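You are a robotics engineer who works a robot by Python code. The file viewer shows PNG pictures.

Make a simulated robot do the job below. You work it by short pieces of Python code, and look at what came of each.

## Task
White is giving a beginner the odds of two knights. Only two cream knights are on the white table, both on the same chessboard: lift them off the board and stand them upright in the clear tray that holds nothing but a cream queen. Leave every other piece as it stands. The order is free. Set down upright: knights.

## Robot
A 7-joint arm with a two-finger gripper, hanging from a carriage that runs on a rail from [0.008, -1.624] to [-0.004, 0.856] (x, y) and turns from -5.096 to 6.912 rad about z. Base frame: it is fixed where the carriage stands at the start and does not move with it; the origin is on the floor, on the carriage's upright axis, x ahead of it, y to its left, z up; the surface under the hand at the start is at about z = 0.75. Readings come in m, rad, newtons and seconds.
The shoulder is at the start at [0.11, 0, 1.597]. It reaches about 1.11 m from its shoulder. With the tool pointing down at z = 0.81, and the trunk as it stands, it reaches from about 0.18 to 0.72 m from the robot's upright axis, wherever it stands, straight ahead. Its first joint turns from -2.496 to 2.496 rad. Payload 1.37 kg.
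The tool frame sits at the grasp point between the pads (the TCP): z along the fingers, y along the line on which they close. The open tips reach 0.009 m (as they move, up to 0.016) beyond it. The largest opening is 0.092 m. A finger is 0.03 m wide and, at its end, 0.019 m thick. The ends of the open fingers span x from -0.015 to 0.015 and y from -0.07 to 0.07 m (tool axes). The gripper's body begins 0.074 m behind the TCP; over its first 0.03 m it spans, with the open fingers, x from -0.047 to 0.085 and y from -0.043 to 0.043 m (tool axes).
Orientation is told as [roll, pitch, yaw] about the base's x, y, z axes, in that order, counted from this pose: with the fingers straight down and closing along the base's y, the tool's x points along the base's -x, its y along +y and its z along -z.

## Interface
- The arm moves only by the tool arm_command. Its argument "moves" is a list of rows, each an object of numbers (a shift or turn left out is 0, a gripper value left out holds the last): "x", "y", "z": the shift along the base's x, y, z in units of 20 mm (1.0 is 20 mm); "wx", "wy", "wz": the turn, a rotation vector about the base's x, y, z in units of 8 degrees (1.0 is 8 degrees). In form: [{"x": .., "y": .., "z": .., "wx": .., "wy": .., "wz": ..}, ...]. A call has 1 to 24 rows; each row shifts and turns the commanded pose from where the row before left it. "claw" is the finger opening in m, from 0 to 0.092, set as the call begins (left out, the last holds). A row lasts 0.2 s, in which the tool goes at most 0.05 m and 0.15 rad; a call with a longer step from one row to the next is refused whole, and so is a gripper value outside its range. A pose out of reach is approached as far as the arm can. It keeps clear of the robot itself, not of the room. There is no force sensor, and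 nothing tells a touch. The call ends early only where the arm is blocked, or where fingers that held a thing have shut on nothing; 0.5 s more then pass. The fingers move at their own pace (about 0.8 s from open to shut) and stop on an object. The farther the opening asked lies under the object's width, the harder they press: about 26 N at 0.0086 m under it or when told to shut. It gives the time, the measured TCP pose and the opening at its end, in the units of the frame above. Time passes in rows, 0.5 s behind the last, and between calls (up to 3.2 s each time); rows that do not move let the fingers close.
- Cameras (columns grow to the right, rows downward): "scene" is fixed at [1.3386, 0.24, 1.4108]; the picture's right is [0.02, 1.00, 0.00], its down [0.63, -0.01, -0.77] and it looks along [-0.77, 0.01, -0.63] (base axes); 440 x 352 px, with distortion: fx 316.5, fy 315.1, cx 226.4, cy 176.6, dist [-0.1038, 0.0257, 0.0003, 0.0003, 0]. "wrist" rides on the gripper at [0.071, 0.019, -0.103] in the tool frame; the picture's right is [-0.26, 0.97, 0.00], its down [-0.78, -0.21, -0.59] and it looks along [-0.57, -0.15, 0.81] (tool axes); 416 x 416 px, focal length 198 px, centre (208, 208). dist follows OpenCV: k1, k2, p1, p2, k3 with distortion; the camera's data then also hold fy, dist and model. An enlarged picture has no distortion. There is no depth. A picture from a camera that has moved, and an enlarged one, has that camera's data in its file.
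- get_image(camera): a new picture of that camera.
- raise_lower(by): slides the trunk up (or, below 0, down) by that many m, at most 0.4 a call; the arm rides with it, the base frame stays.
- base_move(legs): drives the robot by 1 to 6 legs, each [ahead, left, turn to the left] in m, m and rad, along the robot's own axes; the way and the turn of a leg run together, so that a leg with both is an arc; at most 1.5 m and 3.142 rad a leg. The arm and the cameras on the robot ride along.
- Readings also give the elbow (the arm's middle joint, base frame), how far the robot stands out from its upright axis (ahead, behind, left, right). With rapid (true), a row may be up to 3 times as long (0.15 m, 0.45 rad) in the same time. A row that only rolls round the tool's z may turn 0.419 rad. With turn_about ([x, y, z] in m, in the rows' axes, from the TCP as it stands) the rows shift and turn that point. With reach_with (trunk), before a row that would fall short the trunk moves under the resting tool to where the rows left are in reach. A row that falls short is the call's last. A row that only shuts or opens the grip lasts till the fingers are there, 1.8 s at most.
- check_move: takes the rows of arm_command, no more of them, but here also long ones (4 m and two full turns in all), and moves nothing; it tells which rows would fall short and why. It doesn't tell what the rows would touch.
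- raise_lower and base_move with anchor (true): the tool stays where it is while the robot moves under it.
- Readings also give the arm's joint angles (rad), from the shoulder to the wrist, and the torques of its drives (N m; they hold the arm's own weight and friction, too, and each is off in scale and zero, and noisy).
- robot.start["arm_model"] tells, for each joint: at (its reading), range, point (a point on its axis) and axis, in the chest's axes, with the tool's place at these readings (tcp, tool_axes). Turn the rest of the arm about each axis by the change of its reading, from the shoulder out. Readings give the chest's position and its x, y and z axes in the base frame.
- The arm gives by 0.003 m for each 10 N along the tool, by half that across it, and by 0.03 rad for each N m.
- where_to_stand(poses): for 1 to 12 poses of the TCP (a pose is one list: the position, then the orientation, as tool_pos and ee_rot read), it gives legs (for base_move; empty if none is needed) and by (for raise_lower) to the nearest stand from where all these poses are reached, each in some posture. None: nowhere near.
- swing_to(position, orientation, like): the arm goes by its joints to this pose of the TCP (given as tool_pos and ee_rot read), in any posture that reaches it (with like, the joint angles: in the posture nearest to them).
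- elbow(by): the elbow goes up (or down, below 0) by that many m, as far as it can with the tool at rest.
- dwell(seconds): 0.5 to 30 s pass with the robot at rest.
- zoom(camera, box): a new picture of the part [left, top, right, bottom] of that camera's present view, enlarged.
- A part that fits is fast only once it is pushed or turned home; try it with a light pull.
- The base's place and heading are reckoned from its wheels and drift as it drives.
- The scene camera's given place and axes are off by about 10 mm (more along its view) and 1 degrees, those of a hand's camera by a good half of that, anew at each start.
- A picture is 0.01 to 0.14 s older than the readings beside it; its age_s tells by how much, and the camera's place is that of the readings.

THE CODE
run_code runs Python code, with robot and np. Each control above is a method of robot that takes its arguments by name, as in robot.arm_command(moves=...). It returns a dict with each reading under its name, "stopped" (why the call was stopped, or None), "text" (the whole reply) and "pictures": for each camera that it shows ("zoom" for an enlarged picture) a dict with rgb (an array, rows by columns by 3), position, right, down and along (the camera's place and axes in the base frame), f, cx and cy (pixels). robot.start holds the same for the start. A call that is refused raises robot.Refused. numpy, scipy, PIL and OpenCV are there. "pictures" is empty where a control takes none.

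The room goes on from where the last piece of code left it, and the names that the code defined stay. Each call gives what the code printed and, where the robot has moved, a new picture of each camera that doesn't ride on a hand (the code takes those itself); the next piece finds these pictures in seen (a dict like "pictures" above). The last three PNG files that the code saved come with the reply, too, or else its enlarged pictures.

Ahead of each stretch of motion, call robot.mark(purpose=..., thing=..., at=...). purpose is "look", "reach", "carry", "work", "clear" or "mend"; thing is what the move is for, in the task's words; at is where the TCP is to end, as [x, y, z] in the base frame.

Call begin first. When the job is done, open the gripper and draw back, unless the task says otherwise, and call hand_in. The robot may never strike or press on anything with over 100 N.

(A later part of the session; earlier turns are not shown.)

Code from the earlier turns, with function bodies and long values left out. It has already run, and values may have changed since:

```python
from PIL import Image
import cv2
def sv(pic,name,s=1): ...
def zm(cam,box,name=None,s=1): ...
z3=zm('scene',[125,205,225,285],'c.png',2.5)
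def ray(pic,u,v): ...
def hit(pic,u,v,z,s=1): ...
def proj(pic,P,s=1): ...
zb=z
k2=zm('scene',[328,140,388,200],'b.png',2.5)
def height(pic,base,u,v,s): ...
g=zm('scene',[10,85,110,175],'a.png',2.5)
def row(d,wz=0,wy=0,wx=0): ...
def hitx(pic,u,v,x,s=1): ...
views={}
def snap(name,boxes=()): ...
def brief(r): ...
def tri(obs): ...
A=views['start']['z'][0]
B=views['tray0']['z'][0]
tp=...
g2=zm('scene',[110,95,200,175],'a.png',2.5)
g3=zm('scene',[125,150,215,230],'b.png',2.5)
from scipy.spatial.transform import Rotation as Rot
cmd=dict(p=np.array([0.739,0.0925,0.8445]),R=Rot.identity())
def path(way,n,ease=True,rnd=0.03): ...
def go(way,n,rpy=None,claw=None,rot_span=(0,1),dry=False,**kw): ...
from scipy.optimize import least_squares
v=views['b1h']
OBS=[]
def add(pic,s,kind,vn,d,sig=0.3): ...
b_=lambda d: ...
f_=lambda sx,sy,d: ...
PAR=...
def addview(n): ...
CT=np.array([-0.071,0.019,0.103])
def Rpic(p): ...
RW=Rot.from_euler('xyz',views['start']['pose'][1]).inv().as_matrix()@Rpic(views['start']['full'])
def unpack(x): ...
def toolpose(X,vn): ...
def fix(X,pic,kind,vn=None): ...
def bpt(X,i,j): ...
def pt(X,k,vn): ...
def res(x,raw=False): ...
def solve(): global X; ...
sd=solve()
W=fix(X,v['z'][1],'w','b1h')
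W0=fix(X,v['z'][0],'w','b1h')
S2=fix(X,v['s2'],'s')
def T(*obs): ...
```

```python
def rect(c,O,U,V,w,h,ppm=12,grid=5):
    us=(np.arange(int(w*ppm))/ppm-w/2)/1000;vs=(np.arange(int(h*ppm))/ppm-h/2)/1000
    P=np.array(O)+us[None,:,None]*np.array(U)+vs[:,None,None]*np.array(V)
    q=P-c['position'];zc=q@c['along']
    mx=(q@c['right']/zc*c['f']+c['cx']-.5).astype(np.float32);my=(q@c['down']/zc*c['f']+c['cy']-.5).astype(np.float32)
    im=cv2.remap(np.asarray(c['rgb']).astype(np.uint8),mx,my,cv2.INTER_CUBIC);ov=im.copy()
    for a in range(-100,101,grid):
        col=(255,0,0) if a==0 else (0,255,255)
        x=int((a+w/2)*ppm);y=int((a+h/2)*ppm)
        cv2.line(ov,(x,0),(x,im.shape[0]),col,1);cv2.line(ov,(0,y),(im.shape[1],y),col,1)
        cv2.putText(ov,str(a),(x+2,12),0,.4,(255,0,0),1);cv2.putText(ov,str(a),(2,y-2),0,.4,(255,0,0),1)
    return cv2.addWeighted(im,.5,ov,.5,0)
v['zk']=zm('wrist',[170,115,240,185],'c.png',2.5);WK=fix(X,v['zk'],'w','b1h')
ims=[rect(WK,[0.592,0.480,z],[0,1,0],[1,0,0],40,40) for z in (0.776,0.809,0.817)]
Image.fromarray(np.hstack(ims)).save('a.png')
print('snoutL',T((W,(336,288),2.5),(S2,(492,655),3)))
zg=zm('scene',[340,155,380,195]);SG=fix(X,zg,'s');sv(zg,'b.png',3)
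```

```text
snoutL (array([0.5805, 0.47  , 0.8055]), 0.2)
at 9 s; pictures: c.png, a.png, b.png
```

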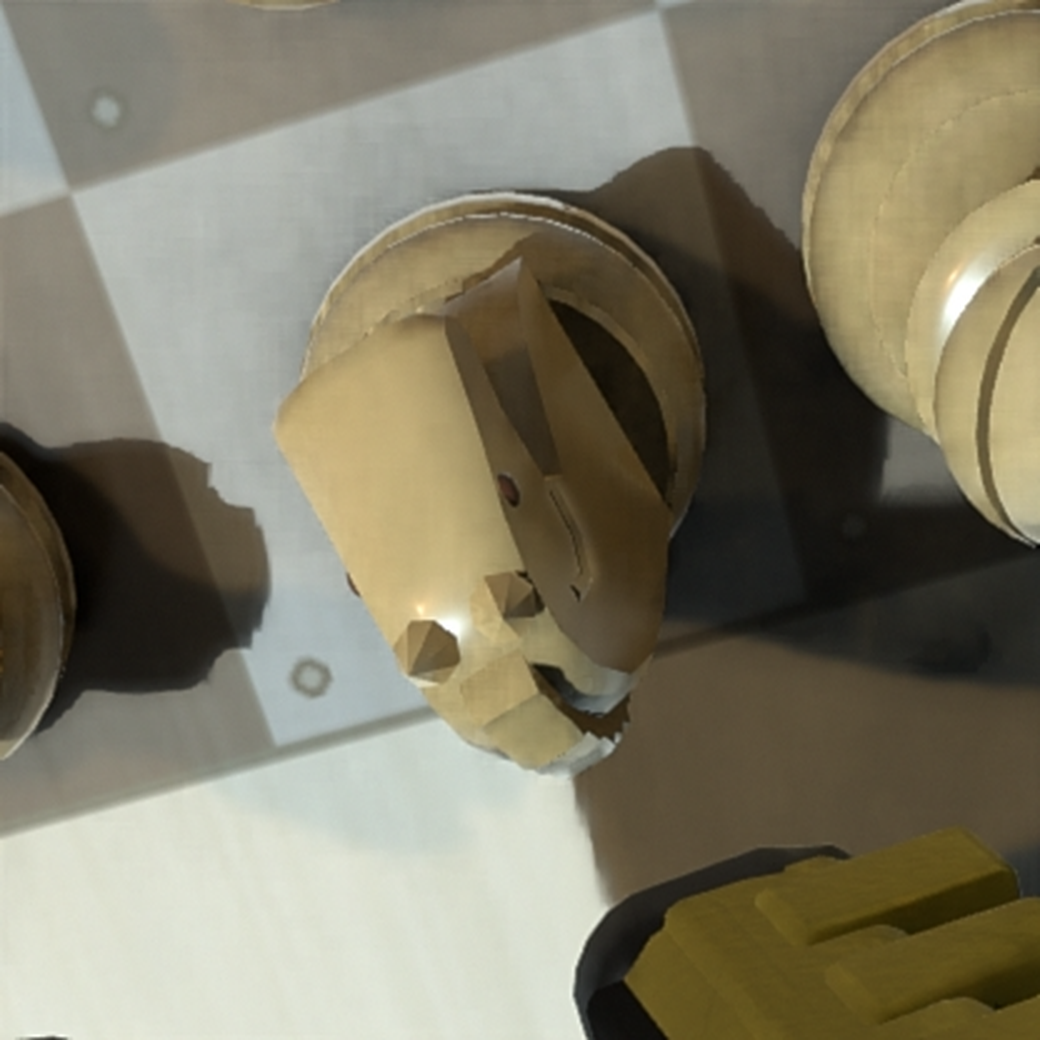

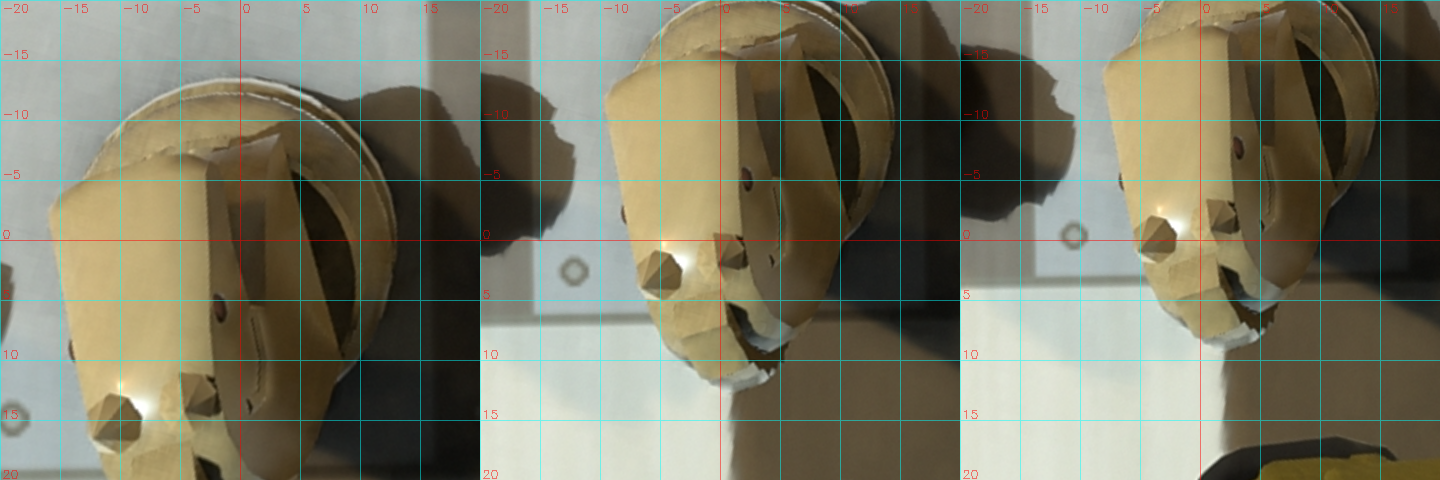

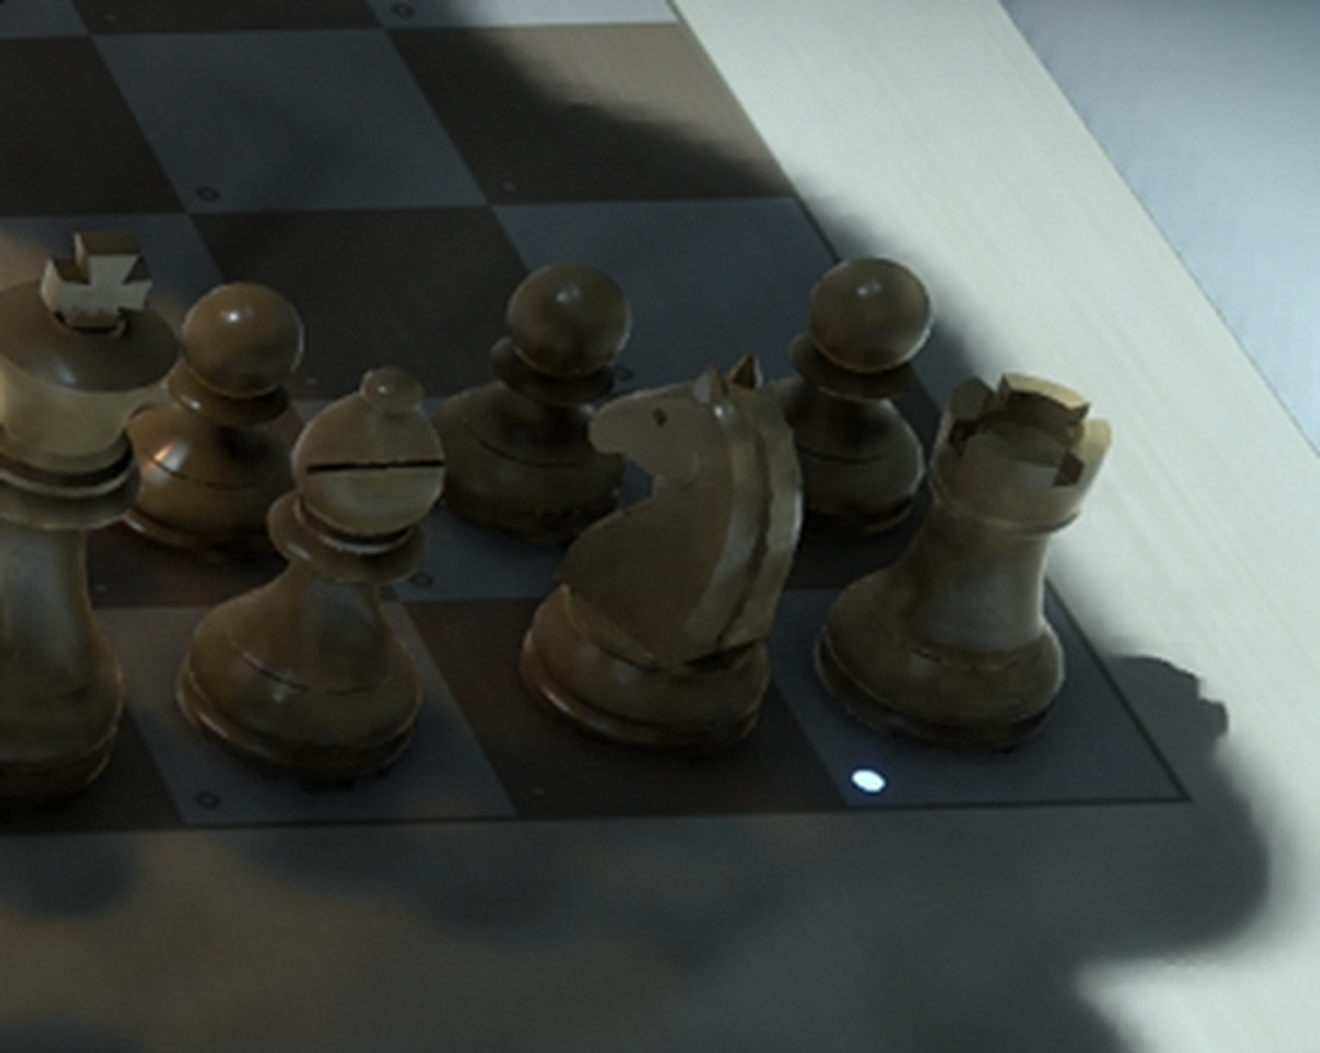

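```python
ZB=X['board'][2]
N={}
for n,uv,h in (('gEarL',(712,366),.0485),('gEarR',(750,354),.0485),('Rh1',(1030,420),.0411),('Bf1',(368,460),.0384),('Pg2',(568,320),.0268),('Ph2',(870,314),.0268),('Pf2',(242,340),.0268),('gSn',(590,432),.0327),('gBase',(644,668),.003)):
    N[n]=hit(SG,*uv,ZB+h,3);print(n,N[n])
print('bBase',hit(S2,551,882,ZB+.003,3))
N['Pc2']=hit(W0,640,203,ZB+.0268,2.5);print(N['Pc2'])
def sdpoly(P,V):
    V=np.array(V,float);d=np.full(len(P),1e9);ins=np.zeros(len(P),bool)
    for a,b in zip(V,np.roll(V,-1,0)):
        e=b-a;t=np.clip((P-a)@e/(e@e),0,1);d=np.minimum(d,np.linalg.norm(P-a-t[:,None]*e,axis=1))
        if e[1]!=0: ins^=((a[1]>P[:,1])!=(b[1]>P[:,1]))&(P[:,0]<a[0]+(P[:,1]-a[1])*e[0]/e[1])
    return np.where(ins,-d,d)
FP=[(0,-12.5),(1.5,-15),(4.5,-15.8),(13.5,-13.5),(18.9,-10.4),(22.9,2.5),(25.2,6.4),(27.2,14),(30,26.4),(30,40),(9,40),(9,22)]
def fdist(S,c,yaw,op):
    q=Rot.from_euler('z',-yaw,degrees=True).apply(S[:,:3]-c)
    d2=sdpoly(np.c_[np.abs(q[:,1])-op/2,q[:,2]],FP);dx=np.abs(q[:,0])-15
    return (np.hypot(np.maximum(d2,0),np.maximum(dx,0))+np.minimum(np.maximum(d2,dx),0)-S[:,3]).min()
def ring(x,y,z,r): a=np.linspace(0,2*np.pi,32,endpoint=False);return np.c_[x+r*np.cos(a),y+r*np.sin(a),np.full(32,z),np.zeros(32)]
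def bishop(x,y): return np.vstack([[x,y,38.4,8.9],[x,y,50,3.7],ring(x,y,27.5,9.6)])
def rook(x,y): return np.vstack([ring(x,y,z,10) for z in(41.2,38,35,31)])
def pawn(x,y): return np.array([[x,y,27,7.2]])
def knight(yaw):
    pr=[(-14,32),(-14,36),(-10,39.5),(-6,42),(-3,44),(0,43),(3,41),(6,37),(8,32),(0,32),(-3,32),(3,32)]
    P=np.array([[u,s*5.7,z] for u,z in pr for s in(-1,1)]);return np.c_[Rot.from_euler('z',yaw,degrees=True).apply(P),np.zeros(len(P))]
def search(K,kyaw,nb,z=47.5,ops=(20,23.4),us=(-15,-14,-13,-12),dys=range(-8,11,2)):
    obs={n:f(*((np.array(p[:2])-K)*1000)) for n,(f,p) in nb.items()};obs['N']=knight(kyaw);out=[]
    for op in ops:
      for u in us:
        best=[]
        for dy in dys:
          for w in np.arange(-4,4.1,1):
            c=Rot.from_euler('z',kyaw+dy,degrees=True).apply([u,w,z]);d={n:round(fdist(S,c,kyaw+dy,op),1) for n,S in obs.items()}
            best.append((min(d.values()),kyaw+dy,w,d))
        b=max(best,key=lambda t:t[0]);print(op,u,b[0],'yaw',b[1],'w',b[2],{k:float(x) for k,x in b[3].items()})
KB=np.array([0.592,0.4799])
nbB={'B':(bishop,(0.5893,0.5144)),'R':(rook,(0.5923,0.4338)),'Pb':(pawn,(0.5524,0.4764)),'Pa':(pawn,(0.5504,0.4354)),'Pc':(pawn,N['Pc2'])}
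search(KB,17,nbB)
```

```text
gEarL [0.5854 0.6749 0.8213]
gEarR [0.5833 0.6802 0.8213]
Rh1 [0.5874 0.714  0.8139]
Bf1 [0.5894 0.6353 0.8112]
Pg2 [0.5481 0.6766 0.7996]
Ph2 [0.548  0.7141 0.7996]
Pf2 [0.551  0.6354 0.7996]
gSn [0.5777 0.6673 0.8055]
gBase [0.5865 0.6787 0.7758]
bBase [0.5923 0.4796 0.7758]
[0.5523 0.5152 0.7996]
20 -15 2.3 yaw 23 w 1.0 {'B': 2.4, 'R': 3.2, 'Pb': 2.3, 'Pa': 19.5, 'Pc': 13.5, 'N': 4.0}
20 -14 2.4 yaw 25 w 1.0 {'B': 2.4, 'R': 2.6, 'Pb': 2.6, 'Pa': 21.1, 'Pc': 14.2, 'N': 3.5}
20 -13 2.4 yaw 27 w 2.0 {'B': 2.4, 'R': 2.9, 'Pb': 3.0, 'Pa': 22.8, 'Pc': 13.9, 'N': 3.1}
20 -12 1.5 yaw 27 w 1.0 {'B': 1.5, 'R': 2.0, 'Pb': 3.8, 'Pa': 23.7, 'Pc': 14.8, 'N': 3.1}
23.4 -15 2.7 yaw 25 w 4.0 {'B': 3.2, 'R': 3.9, 'Pb': 2.7, 'Pa': 20.3, 'Pc': 10.2, 'N': 3.3}
23.4 -14 2.7 yaw 27 w 4.0 {'B': 3.4, 'R': 3.2, 'Pb': 2.7, 'Pa': 21.8, 'Pc': 10.7, 'N': 3.0}
23.4 -13 2.4 yaw 27 w 4.0 {'B': 2.4, 'R': 3.2, 'Pb': 3.5, 'Pa': 22.8, 'Pc': 10.7, 'N': 2.9}
23.4 -12 1.4 yaw 27 w 3.0 {'B': 1.4, 'R': 2.3, 'Pb': 4.2, 'Pa': 23.7, 'Pc': 11.6, 'N': 3.1}
at 9 s; pictures: none, as the robot has not moved
```

```python
cmd['p']=toolpose(X,'b1h')[0].copy()
def gp(K,yaw,u,w,h): return np.r_[K,ZB]+Rot.from_euler('z',yaw,degrees=True).apply([u,w,h])/1000
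GB=gp(KB,25,-14,1,47.5);print(GB)
def locate(name,r,box=[60,20,360,320],save='a.png'):
    v=snap(name,[box]);v['pose']=(r['tool_pos'],r['ee_rot']);v['cmd']=cmd['p'].copy()
    pic=v['z'][0];X['v'+name]=np.zeros(6);c=fix(X,pic,'w',name)
    gr=cv2.cvtColor(np.asarray(pic['rgb']).astype(np.uint8),cv2.COLOR_RGB2GRAY);gb=cv2.GaussianBlur(gr.astype(np.float32),(0,0),1)
    M=[]
    for i in range(1,8):
        for j in range(1,7):
            P=bpt(X,i,j);uv=proj(c,P)-.5
            if (P-c['position'])@c['along']<=0 or not(12<uv[0]<gr.shape[1]-12 and 12<uv[1]<gr.shape[0]-12): continue
            q=cv2.cornerSubPix(gr,uv.astype(np.float32).reshape(1,1,2).copy(),(7,7),(-1,-1),(3,40,.01))[0,0]
            s=[cv2.getRectSubPix(gb,(1,1),tuple(map(float,proj(c,bpt(X,i+a*.08,j+b*.08))-.5-uv+q)))[0,0] for a,b in((1,1),(-1,-1),(1,-1),(-1,1))]
            con=min(s[2],s[3])-max(s[0],s[1])
            if con>8 and abs(s[0]-s[1])<con*.5 and abs(s[2]-s[3])<con*.5 and np.linalg.norm(q-uv)>1e-3: M.append((P,q+.5))
    def rs(d):
        X['v'+name]=d;c=fix(X,pic,'w',name)
        return np.r_[np.concatenate([(proj(c,P)-q)/.4 for P,q in M]),d[:3]/.0015,d[3:]/.0015]
    so=least_squares(rs,np.zeros(6),x_scale=.001,loss='soft_l1');X['v'+name]=so.x
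    p,R=toolpose(X,name);print(len(M),'corners, rms px',np.sqrt((so.fun[:-6]**2).mean())*.4,'TCP',p,'rpy',Rot.from_matrix(R).as_euler('xyz',degrees=True),'minus cmd mm',(p-cmd['p'])*1000)
    im=cv2.resize(np.asarray(pic['rgb']).astype(np.uint8),None,fx=2.5,fy=2.5,interpolation=cv2.INTER_CUBIC)
    for P,q in M: cv2.circle(im,tuple(int(t) for t in q*2.5),4,(255,0,0),1)
    Image.fromarray(im).save(save);return p,R
robot.mark(purpose='reach',thing='cream knight',at=GB.tolist())
r=go([[GB[0],GB[1],0.844]],6,rpy=[0,0,25],claw=0.0188)
if r:
    p,R=locate('b1p',r)
    v=views['b1p'];v['zk']=zm('wrist',[150,140,270,260],'b.png',2.5);v['s']=zm('scene',[274,145,322,192],'c.png',3)
```

```text
[0.5789 0.4749 0.8203]
{'stopped': None, 'time': 10.7, 'tool_pos': [0.5772, 0.4767, 0.8442], 'ee_rot': [-0.002, 0.001, 0.433], 'grip_width': 0.0198, 'joint angles': [0.026, 0.143, -0.552, 0.349, -1.04, -0.637, -0.297], 'joint torques': [-0.52, 16.89, -7.27, 4.31, 0.01, -0.15, 0.04], 'chest position': [-0.002, 0.2198, 1.374]}
cmd [0.5789 0.4749 0.844 ]
4 corners, rms px 0.07169583756127831 TCP [0.578  0.476  0.8443] rpy [-0.0597 -0.0046 24.8393] minus cmd mm [-0.8423  1.0822  0.3077]
at 11 s; pictures: scene, a.png, b.png, c.png
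```

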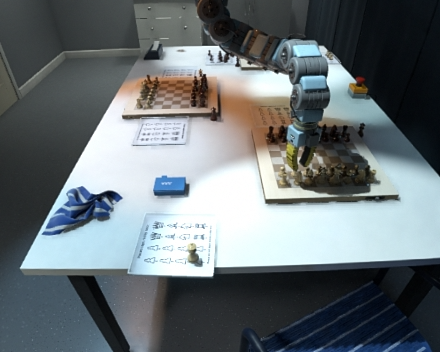

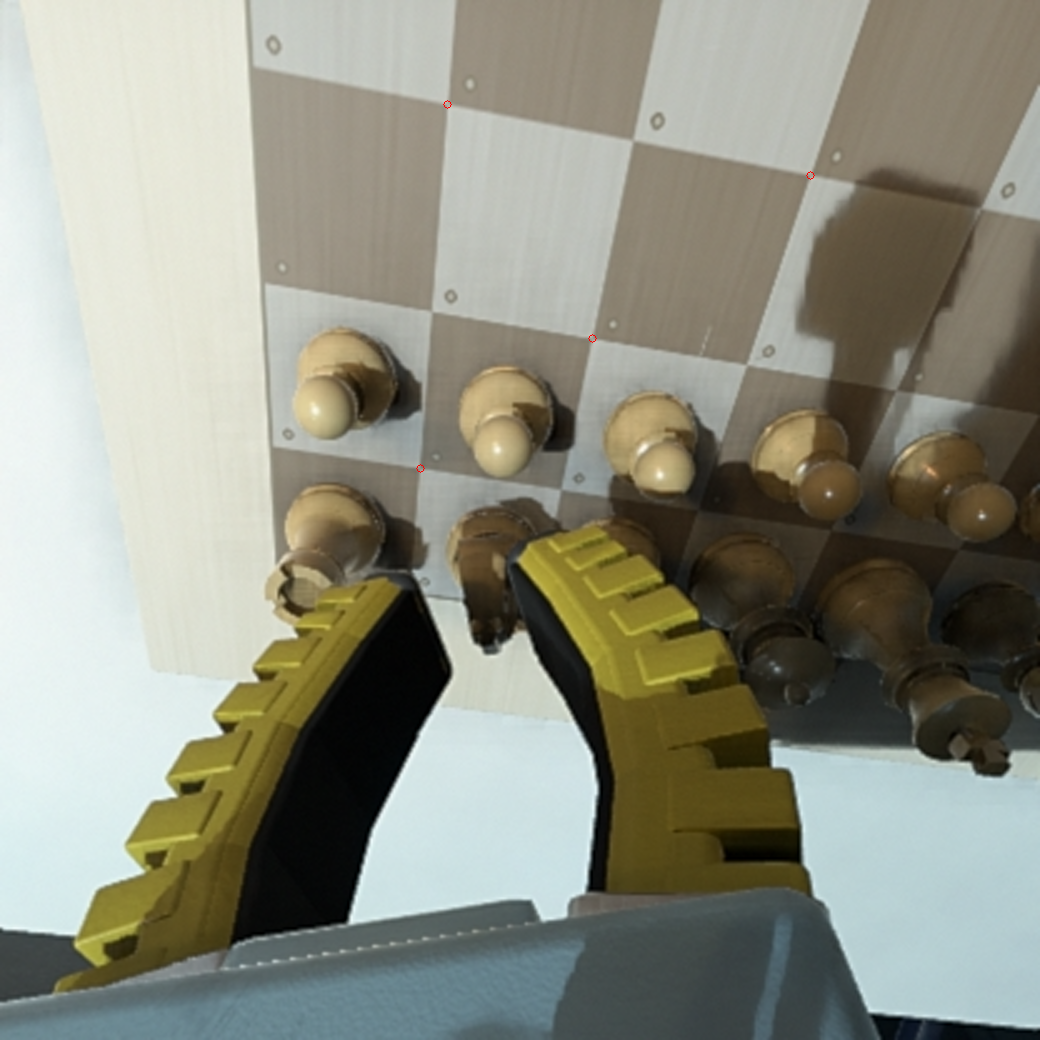

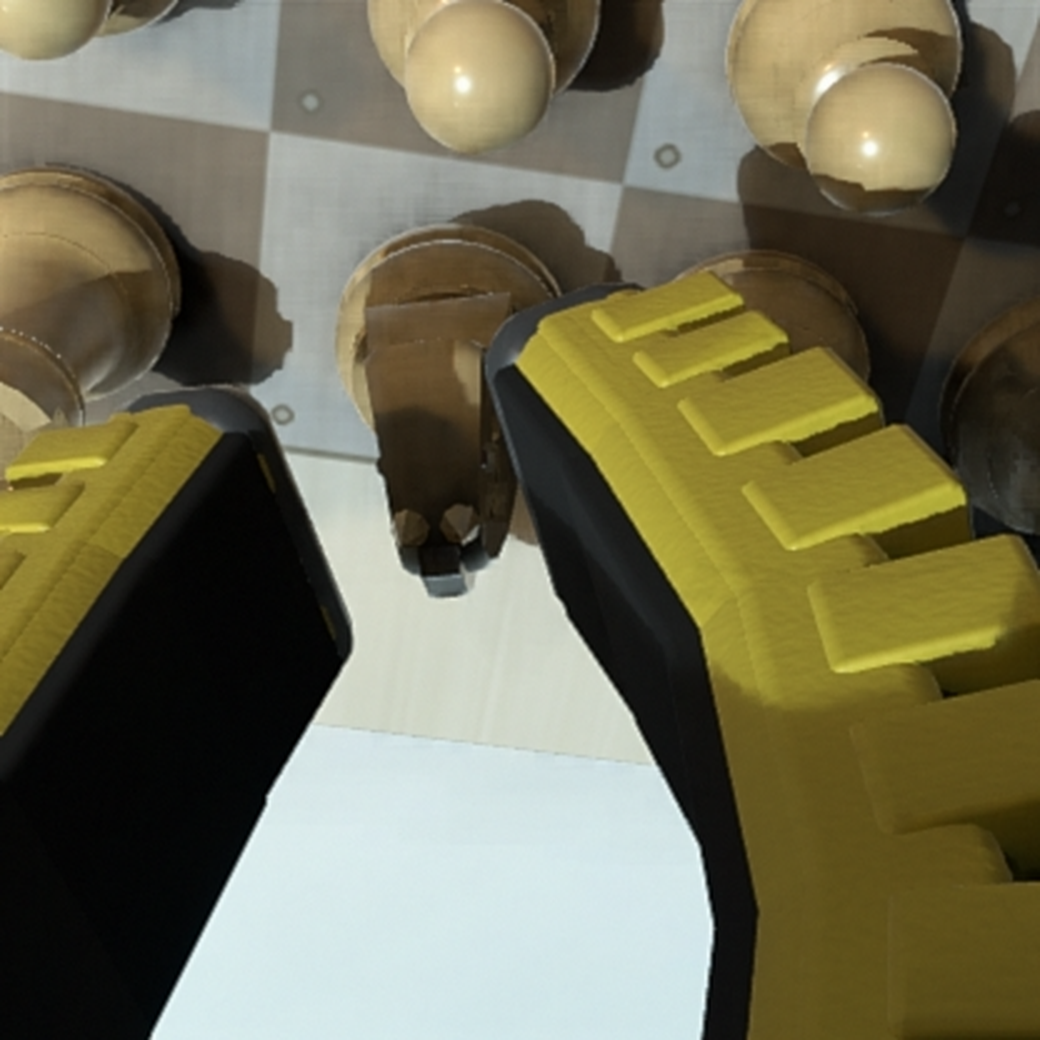

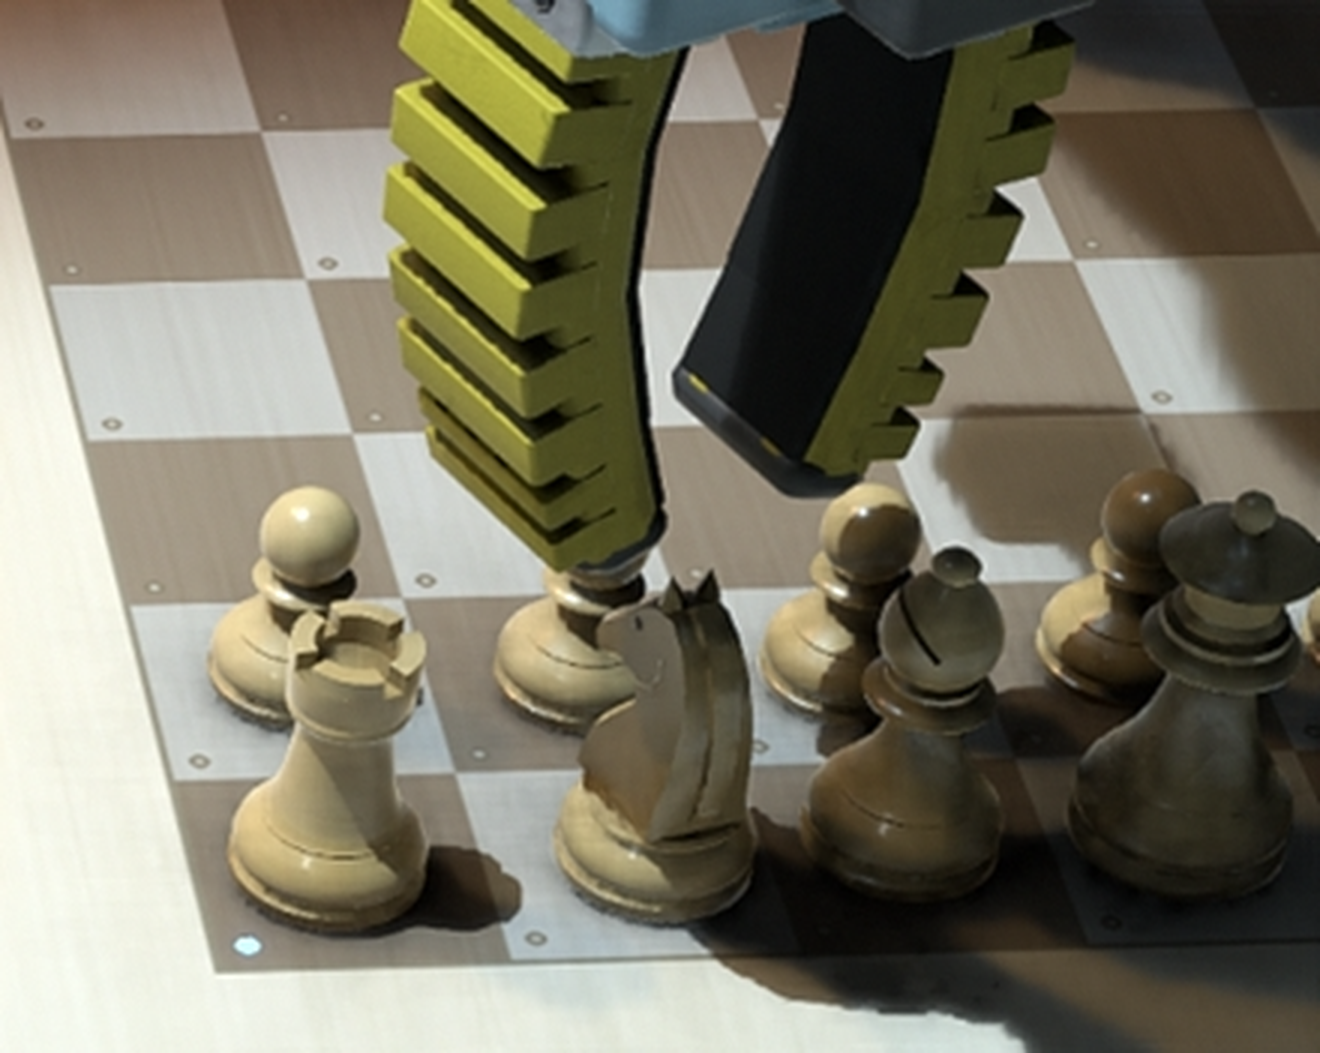

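```python
import inspect
def locate(name,r,box=[60,20,360,320],save='a.png'):
    old=views.get(name,{});v=snap(name,[box]);v.update({k:old[k] for k in('zk','s') if k in old});v['pose']=(r['tool_pos'],r['ee_rot']);v['cmd']=cmd['p'].copy()
    pic=v['z'][0];X['v'+name]=np.zeros(6);c=fix(X,pic,'w',name)
    gr=cv2.cvtColor(np.asarray(pic['rgb']).astype(np.uint8),cv2.COLOR_RGB2GRAY);gb=cv2.GaussianBlur(gr.astype(np.float32),(0,0),1)
    M=[]
    for i in range(1,8):
        for j in range(1,7):
            P=bpt(X,i,j);uv=proj(c,P)-.5
            if (P-c['position'])@c['along']<=0 or not(12<uv[0]<gr.shape[1]-12 and 12<uv[1]<gr.shape[0]-12): continue
            q=cv2.cornerSubPix(gr,uv.astype(np.float32).reshape(1,1,2).copy(),(7,7),(-1,-1),(3,40,.01))[0,0]
            s=[cv2.getRectSubPix(gb,(1,1),tuple(map(float,proj(c,bpt(X,i+a*.08,j+b*.08))-.5-uv+q)))[0,0] for a,b in((1,1),(-1,-1),(1,-1),(-1,1))]
            if (i+j)%2: s=s[2:]+s[:2]
            con=min(s[2],s[3])-max(s[0],s[1])
            if con>8 and abs(s[0]-s[1])<con*.5 and abs(s[2]-s[3])<con*.5 and np.linalg.norm(q-uv)>1e-3: M.append((P,q+.5))
    def rs(d):
        X['v'+name]=d;c=fix(X,pic,'w',name)
        return np.r_[np.concatenate([(proj(c,P)-q)/.4 for P,q in M]),d[:3]/.0015,d[3:]/.0015]
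    so=least_squares(rs,np.zeros(6),x_scale=.001,loss='soft_l1');X['v'+name]=so.x
    p,R=toolpose(X,name);print(len(M),'corners, rms px',np.sqrt((so.fun[:-6]**2).mean())*.4,'TCP',p,'rpy',Rot.from_matrix(R).as_euler('xyz',degrees=True),'minus cmd mm',(p-cmd['p'])*1000)
    im=cv2.resize(np.asarray(pic['rgb']).astype(np.uint8),None,fx=2.5,fy=2.5,interpolation=cv2.INTER_CUBIC)
    for P,q in M: cv2.circle(im,tuple(int(t) for t in q*2.5),4,(255,0,0),1)
    if save: Image.fromarray(im).save(save)
    return p,R
p,R=locate('b1p',r,save=None);v=views['b1p']
Sp=fix(X,v['s'],'s');Wp=fix(X,v['zk'],'w','b1p')
for n,l,uv in (('L r1t',(14.6,-28.5,-10.7),(558,570)),('R r1t',(14.6,28.5,-10.7),(903,458)),('R r1r',(14.6,30.1,-5.4),(919,428)),('R r3t',(14.6,35.1,6.0),(972,343)),('R r3r',(14.6,37.2,13.6),(989,293))):
    print(n,proj(Sp,p+R@np.array(l)/1000,3),uv)
for n,a,b,c in (('earL',(409,531),(427,662),(672,577)),('earR',(460,526),(514,603),(713,568)),('eyeL',(381,467),(353,585),(639,622)),('snoutL',(368,358),(275,428),(598,628))):
    print(n,T((Wp,a,2.5),(WK,b,2.5),(Sp,c,3)))
print('eyeR',T((Wp,(485,462),2.5),(WK,(509,489),2.5)),'chestR',T((Wp,(510,293),2.5),(WK,(521,258),2.5)),'chestL',T((Wp,(365,308),2.5),(Sp,(578,760),3)))
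```

```text
4 corners, rms px 0.07507274973986668 TCP [0.5781 0.4759 0.8443] rpy [-0.0585 -0.0038 24.8372] minus cmd mm [-0.8335  1.0588  0.341 ]
L r1t [557.6217 569.0704] (558, 570)
R r1t [904.7063 453.9063] (903, 458)
R r1r [920.6509 419.376 ] (919, 428)
R r3t [964.6181 341.3557] (972, 343)
R r3r [986.8031 291.2323] (989, 293)
earL (array([0.5901, 0.4762, 0.8216]), 0.8)
earR (array([0.5884, 0.4815, 0.8217]), 0.8)
eyeL (array([0.5885, 0.4727, 0.8129]), 0.1)
snoutL (array([0.5808, 0.4698, 0.8057]), 0.2)
eyeR (array([0.5852, 0.4827, 0.8142]), 0.2) chestR (array([0.5806, 0.4841, 0.7861]), 0.1) chestL (array([0.5853, 0.4686, 0.7859]), 0.0)
at 11 s; pictures: 124_zoom.png
```

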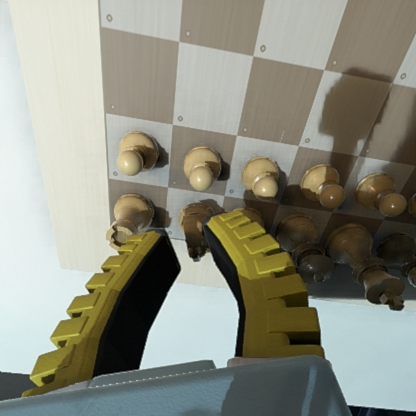

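```python
cmd['p']=p.copy()
KB=np.array([0.592,0.4795]);GB=gp(KB,25,-14,1.2,47.5)
robot.mark(purpose='reach',thing='cream knight',at=GB.tolist())
r=go([[GB[0],GB[1],0.838],GB],6)
if r:
    p,R=locate('b1g',r)
    v=views['b1g'];v['zk']=zm('wrist',[130,150,280,300],'b.png',2.5);v['s']=zm('scene',[274,145,322,192],'c.png',3)
```

```text
{'stopped': None, 'time': 12.2, 'tool_pos': [0.5789, 0.4745, 0.8199], 'ee_rot': [-0.002, -0.001, 0.432], 'grip_width': 0.0198, 'joint angles': [0.059, 0.136, -0.536, 0.332, -0.997, -0.618, -0.269], 'joint torques': [-0.85, 16.27, -7.68, 4.15, -0.1, -0.2, -0.02], 'chest position': [-0.002, 0.2198, 1.374]}
cmd [0.5788 0.4747 0.8203]
3 corners, rms px 0.09961096079665037 TCP [0.5802 0.4747 0.8199] rpy [-0.1027  0.0061 24.7867] minus cmd mm [ 1.4148  0.0244 -0.3373]
at 12 s; pictures: scene, a.png, b.png, c.png
```

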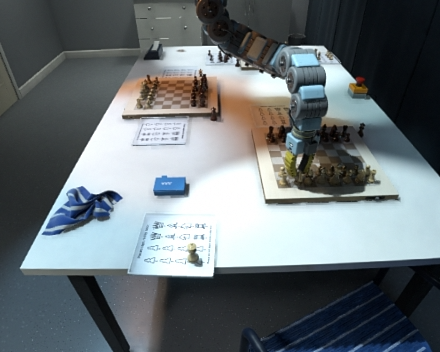

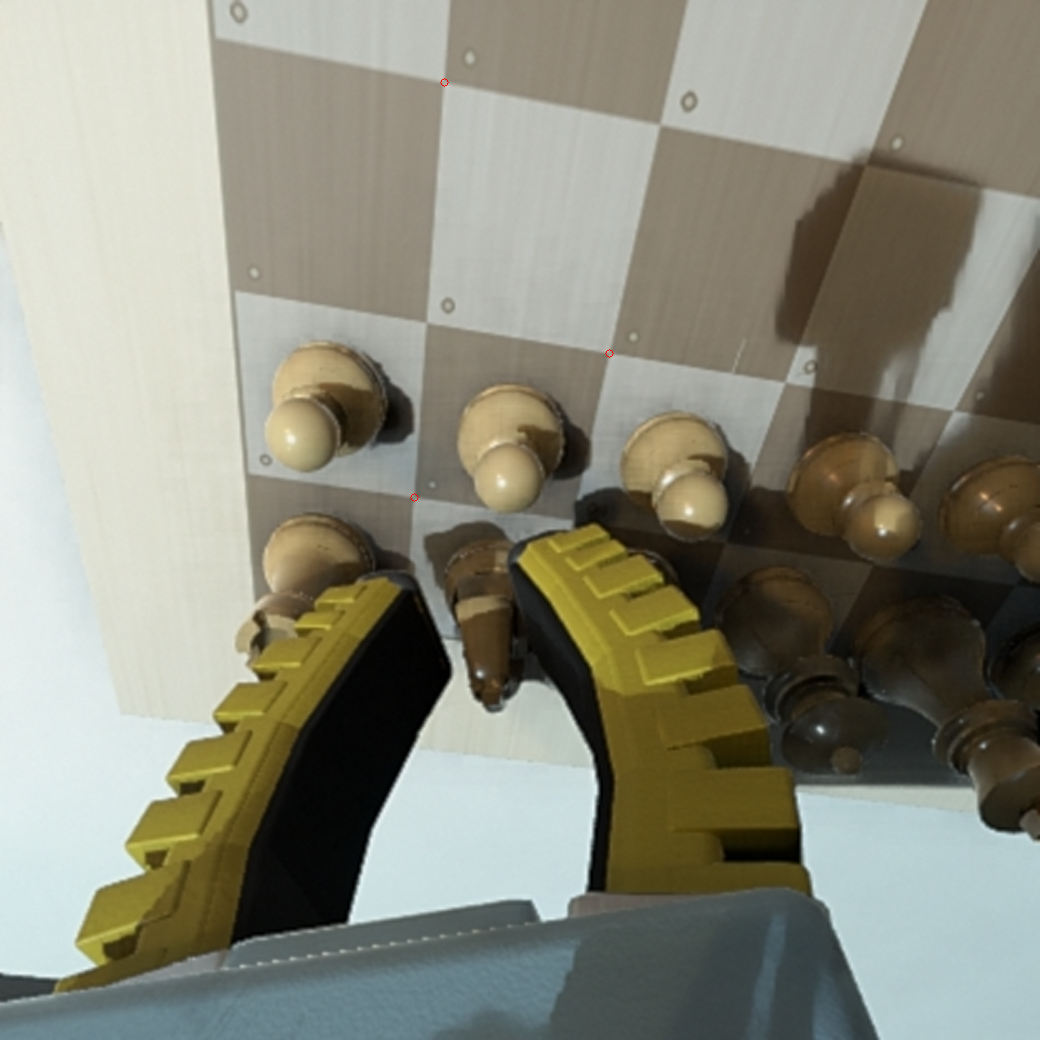

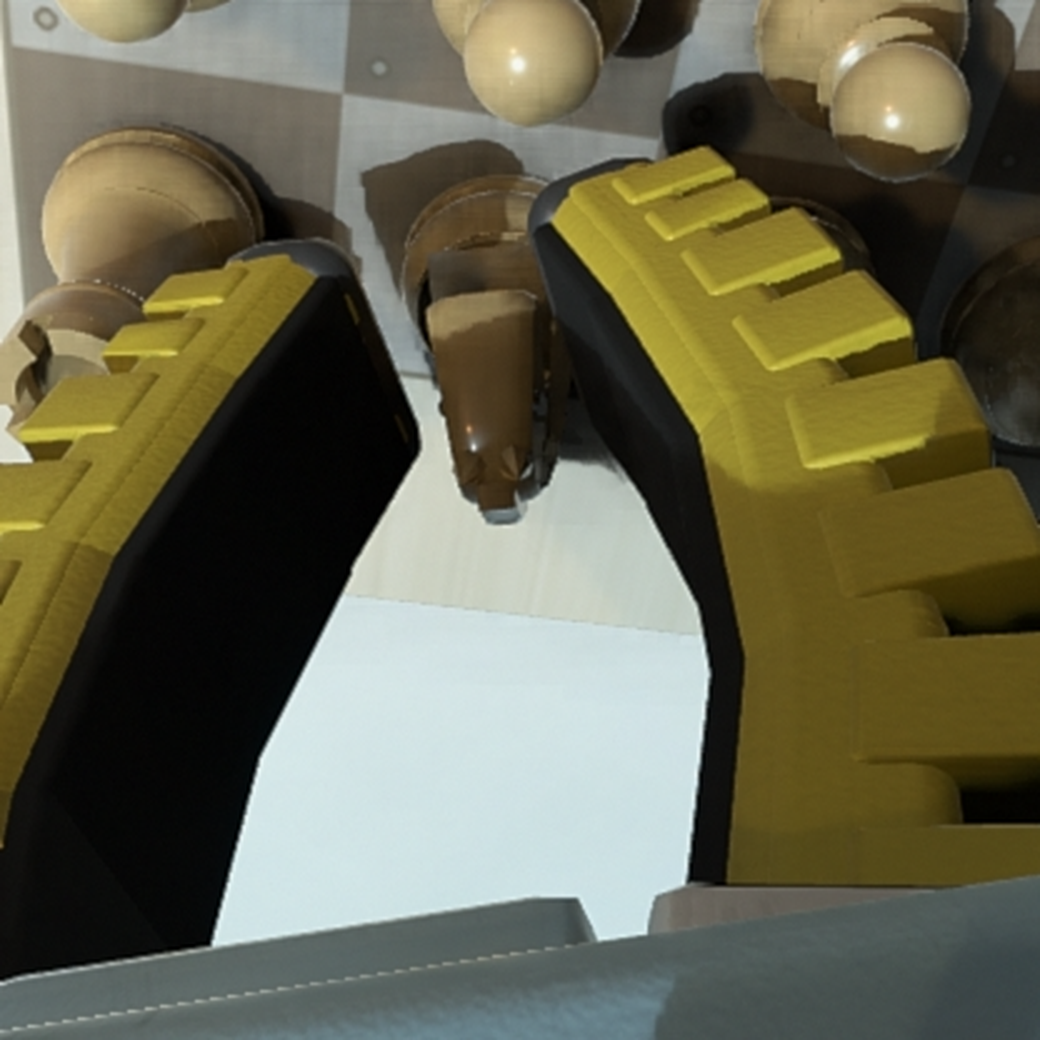

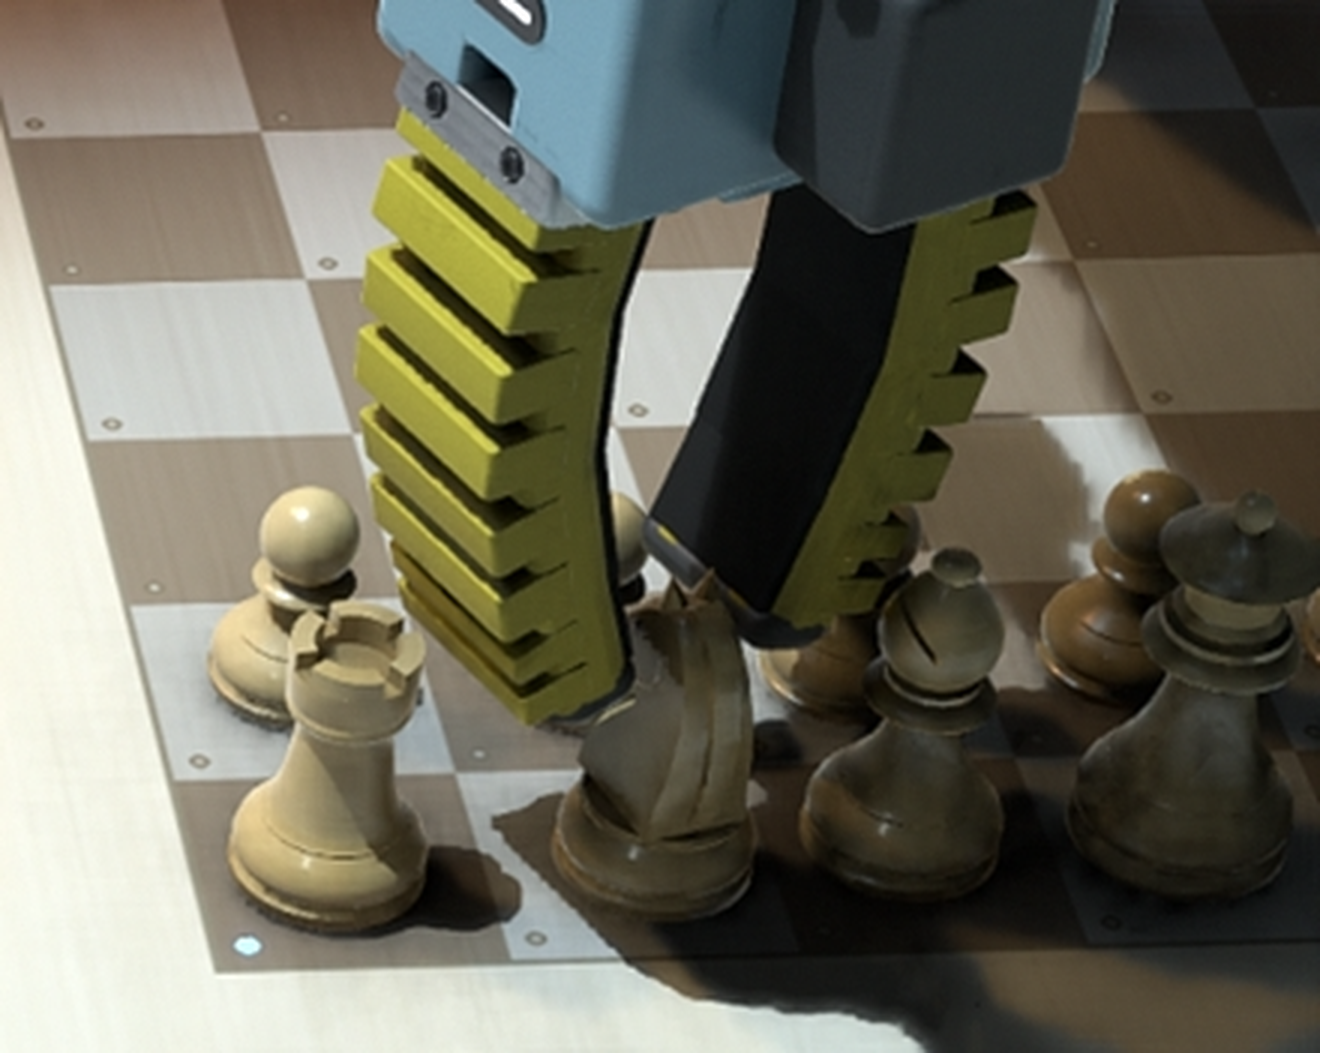

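```python
pgB=p.copy()
r=robot.arm_command(moves=[{},{}],claw=0.005);brief(r)
hb=dict(zk=zm('wrist',[130,150,280,300],'b.png',2.5),s=zm('scene',[274,145,322,192],'c.png',3))
```

```text
{'stopped': None, 'time': 13.6, 'tool_pos': [0.5795, 0.4753, 0.8214], 'ee_rot': [-0.002, -0.001, 0.432], 'grip_width': 0.0062, 'joint angles': [0.058, 0.136, -0.536, 0.332, -0.998, -0.618, -0.271], 'joint torques': [-0.75, 12.52, -6.95, 2.13, 0.11, -0.59, -0.01], 'chest position': [-0.0018, 0.2198, 1.374]}
at 14 s; pictures: scene, b.png, c.png
```

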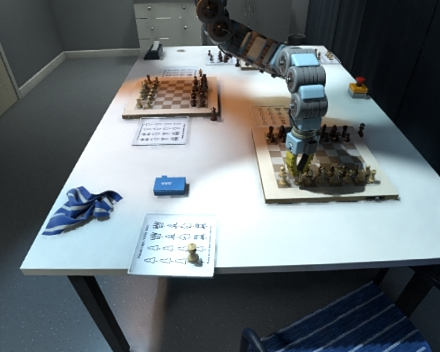

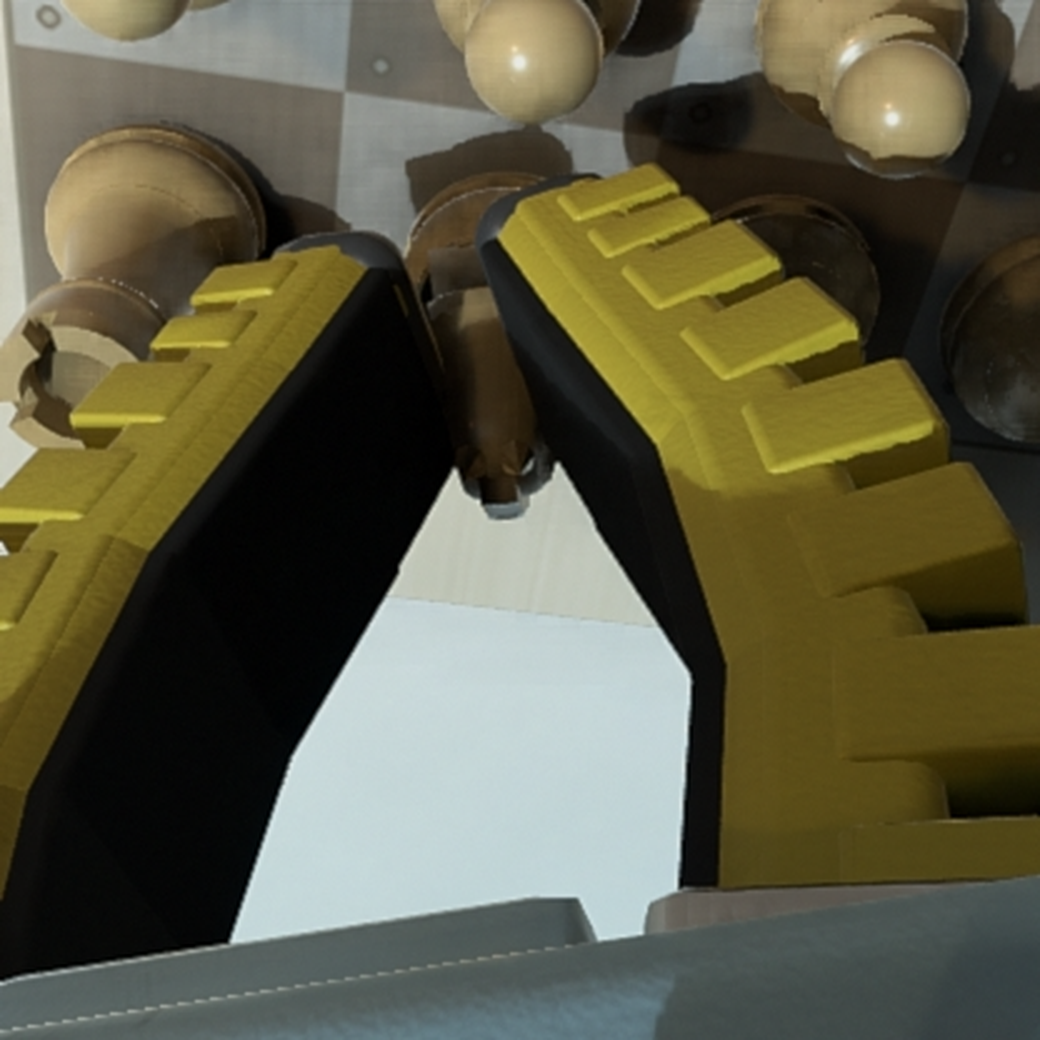

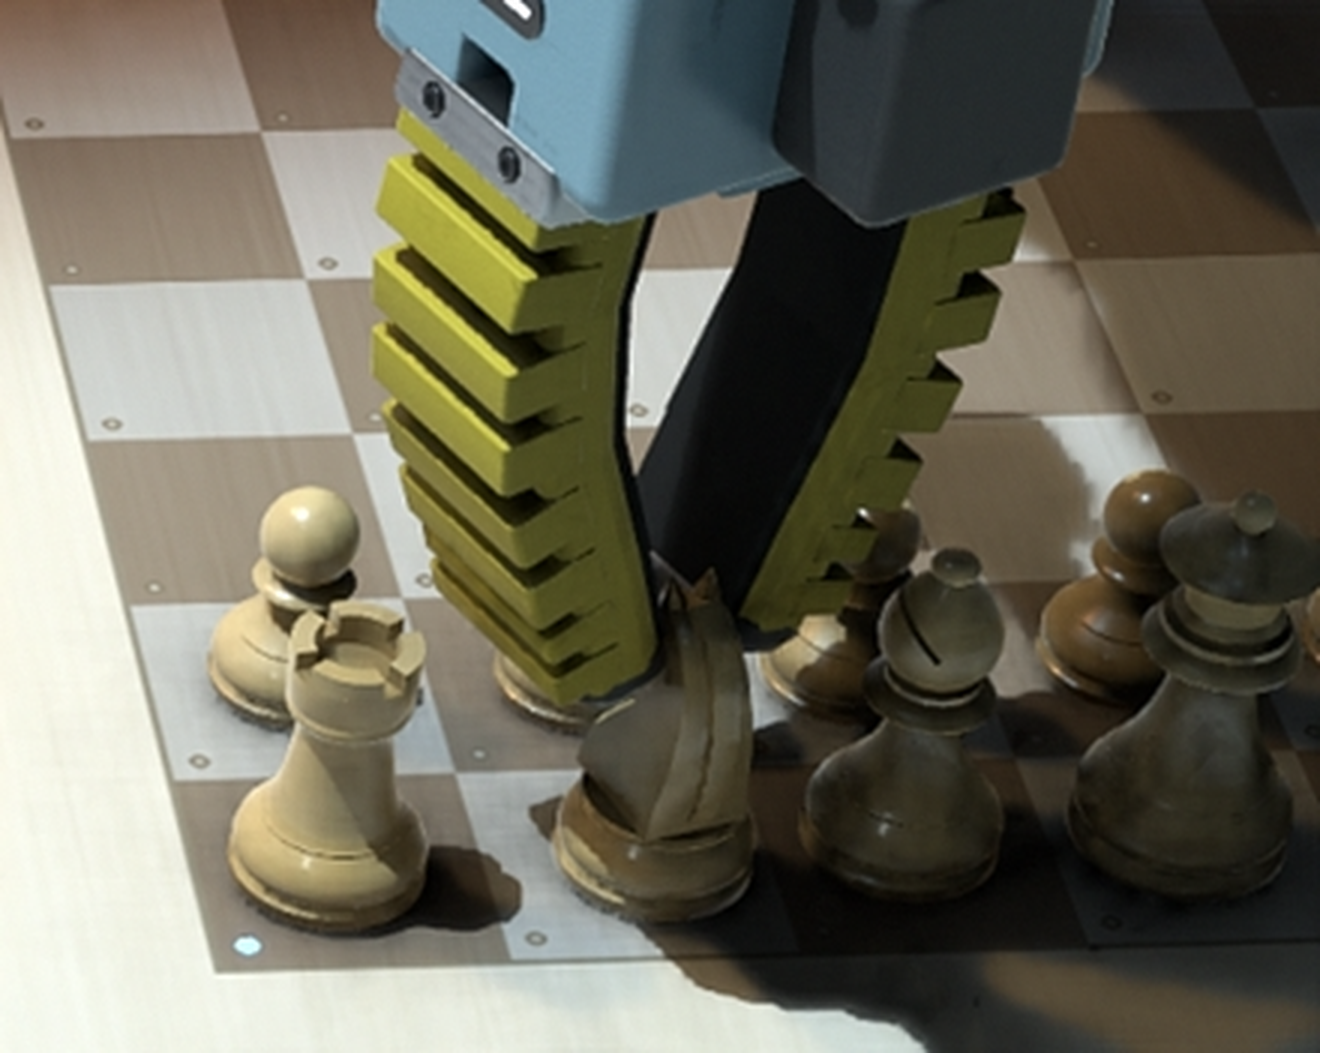

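```python
robot.mark(purpose='carry',thing='cream knight',at=[0.745,0.085,0.799])
r=go([cmd['p']+[0,0,0.032]],5)
if r:
    hb2=dict(zk=zm('wrist',[130,150,280,300],'b.png',2.5),s=zm('scene',[274,145,322,192],'c.png',3))
```

```text
{'stopped': None, 'time': 15.1, 'tool_pos': [0.5793, 0.4744, 0.8523], 'ee_rot': [-0.002, -0.001, 0.432], 'grip_width': 0.0052, 'joint angles': [0.01, 0.147, -0.546, 0.356, -1.04, -0.646, -0.305], 'joint torques': [-0.46, 17.11, -6.93, 4.57, 0.03, -0.17, 0.07], 'chest position': [-0.002, 0.2198, 1.374]}
cmd [0.5788 0.4747 0.8523]
at 15 s; pictures: scene, b.png, c.png
```

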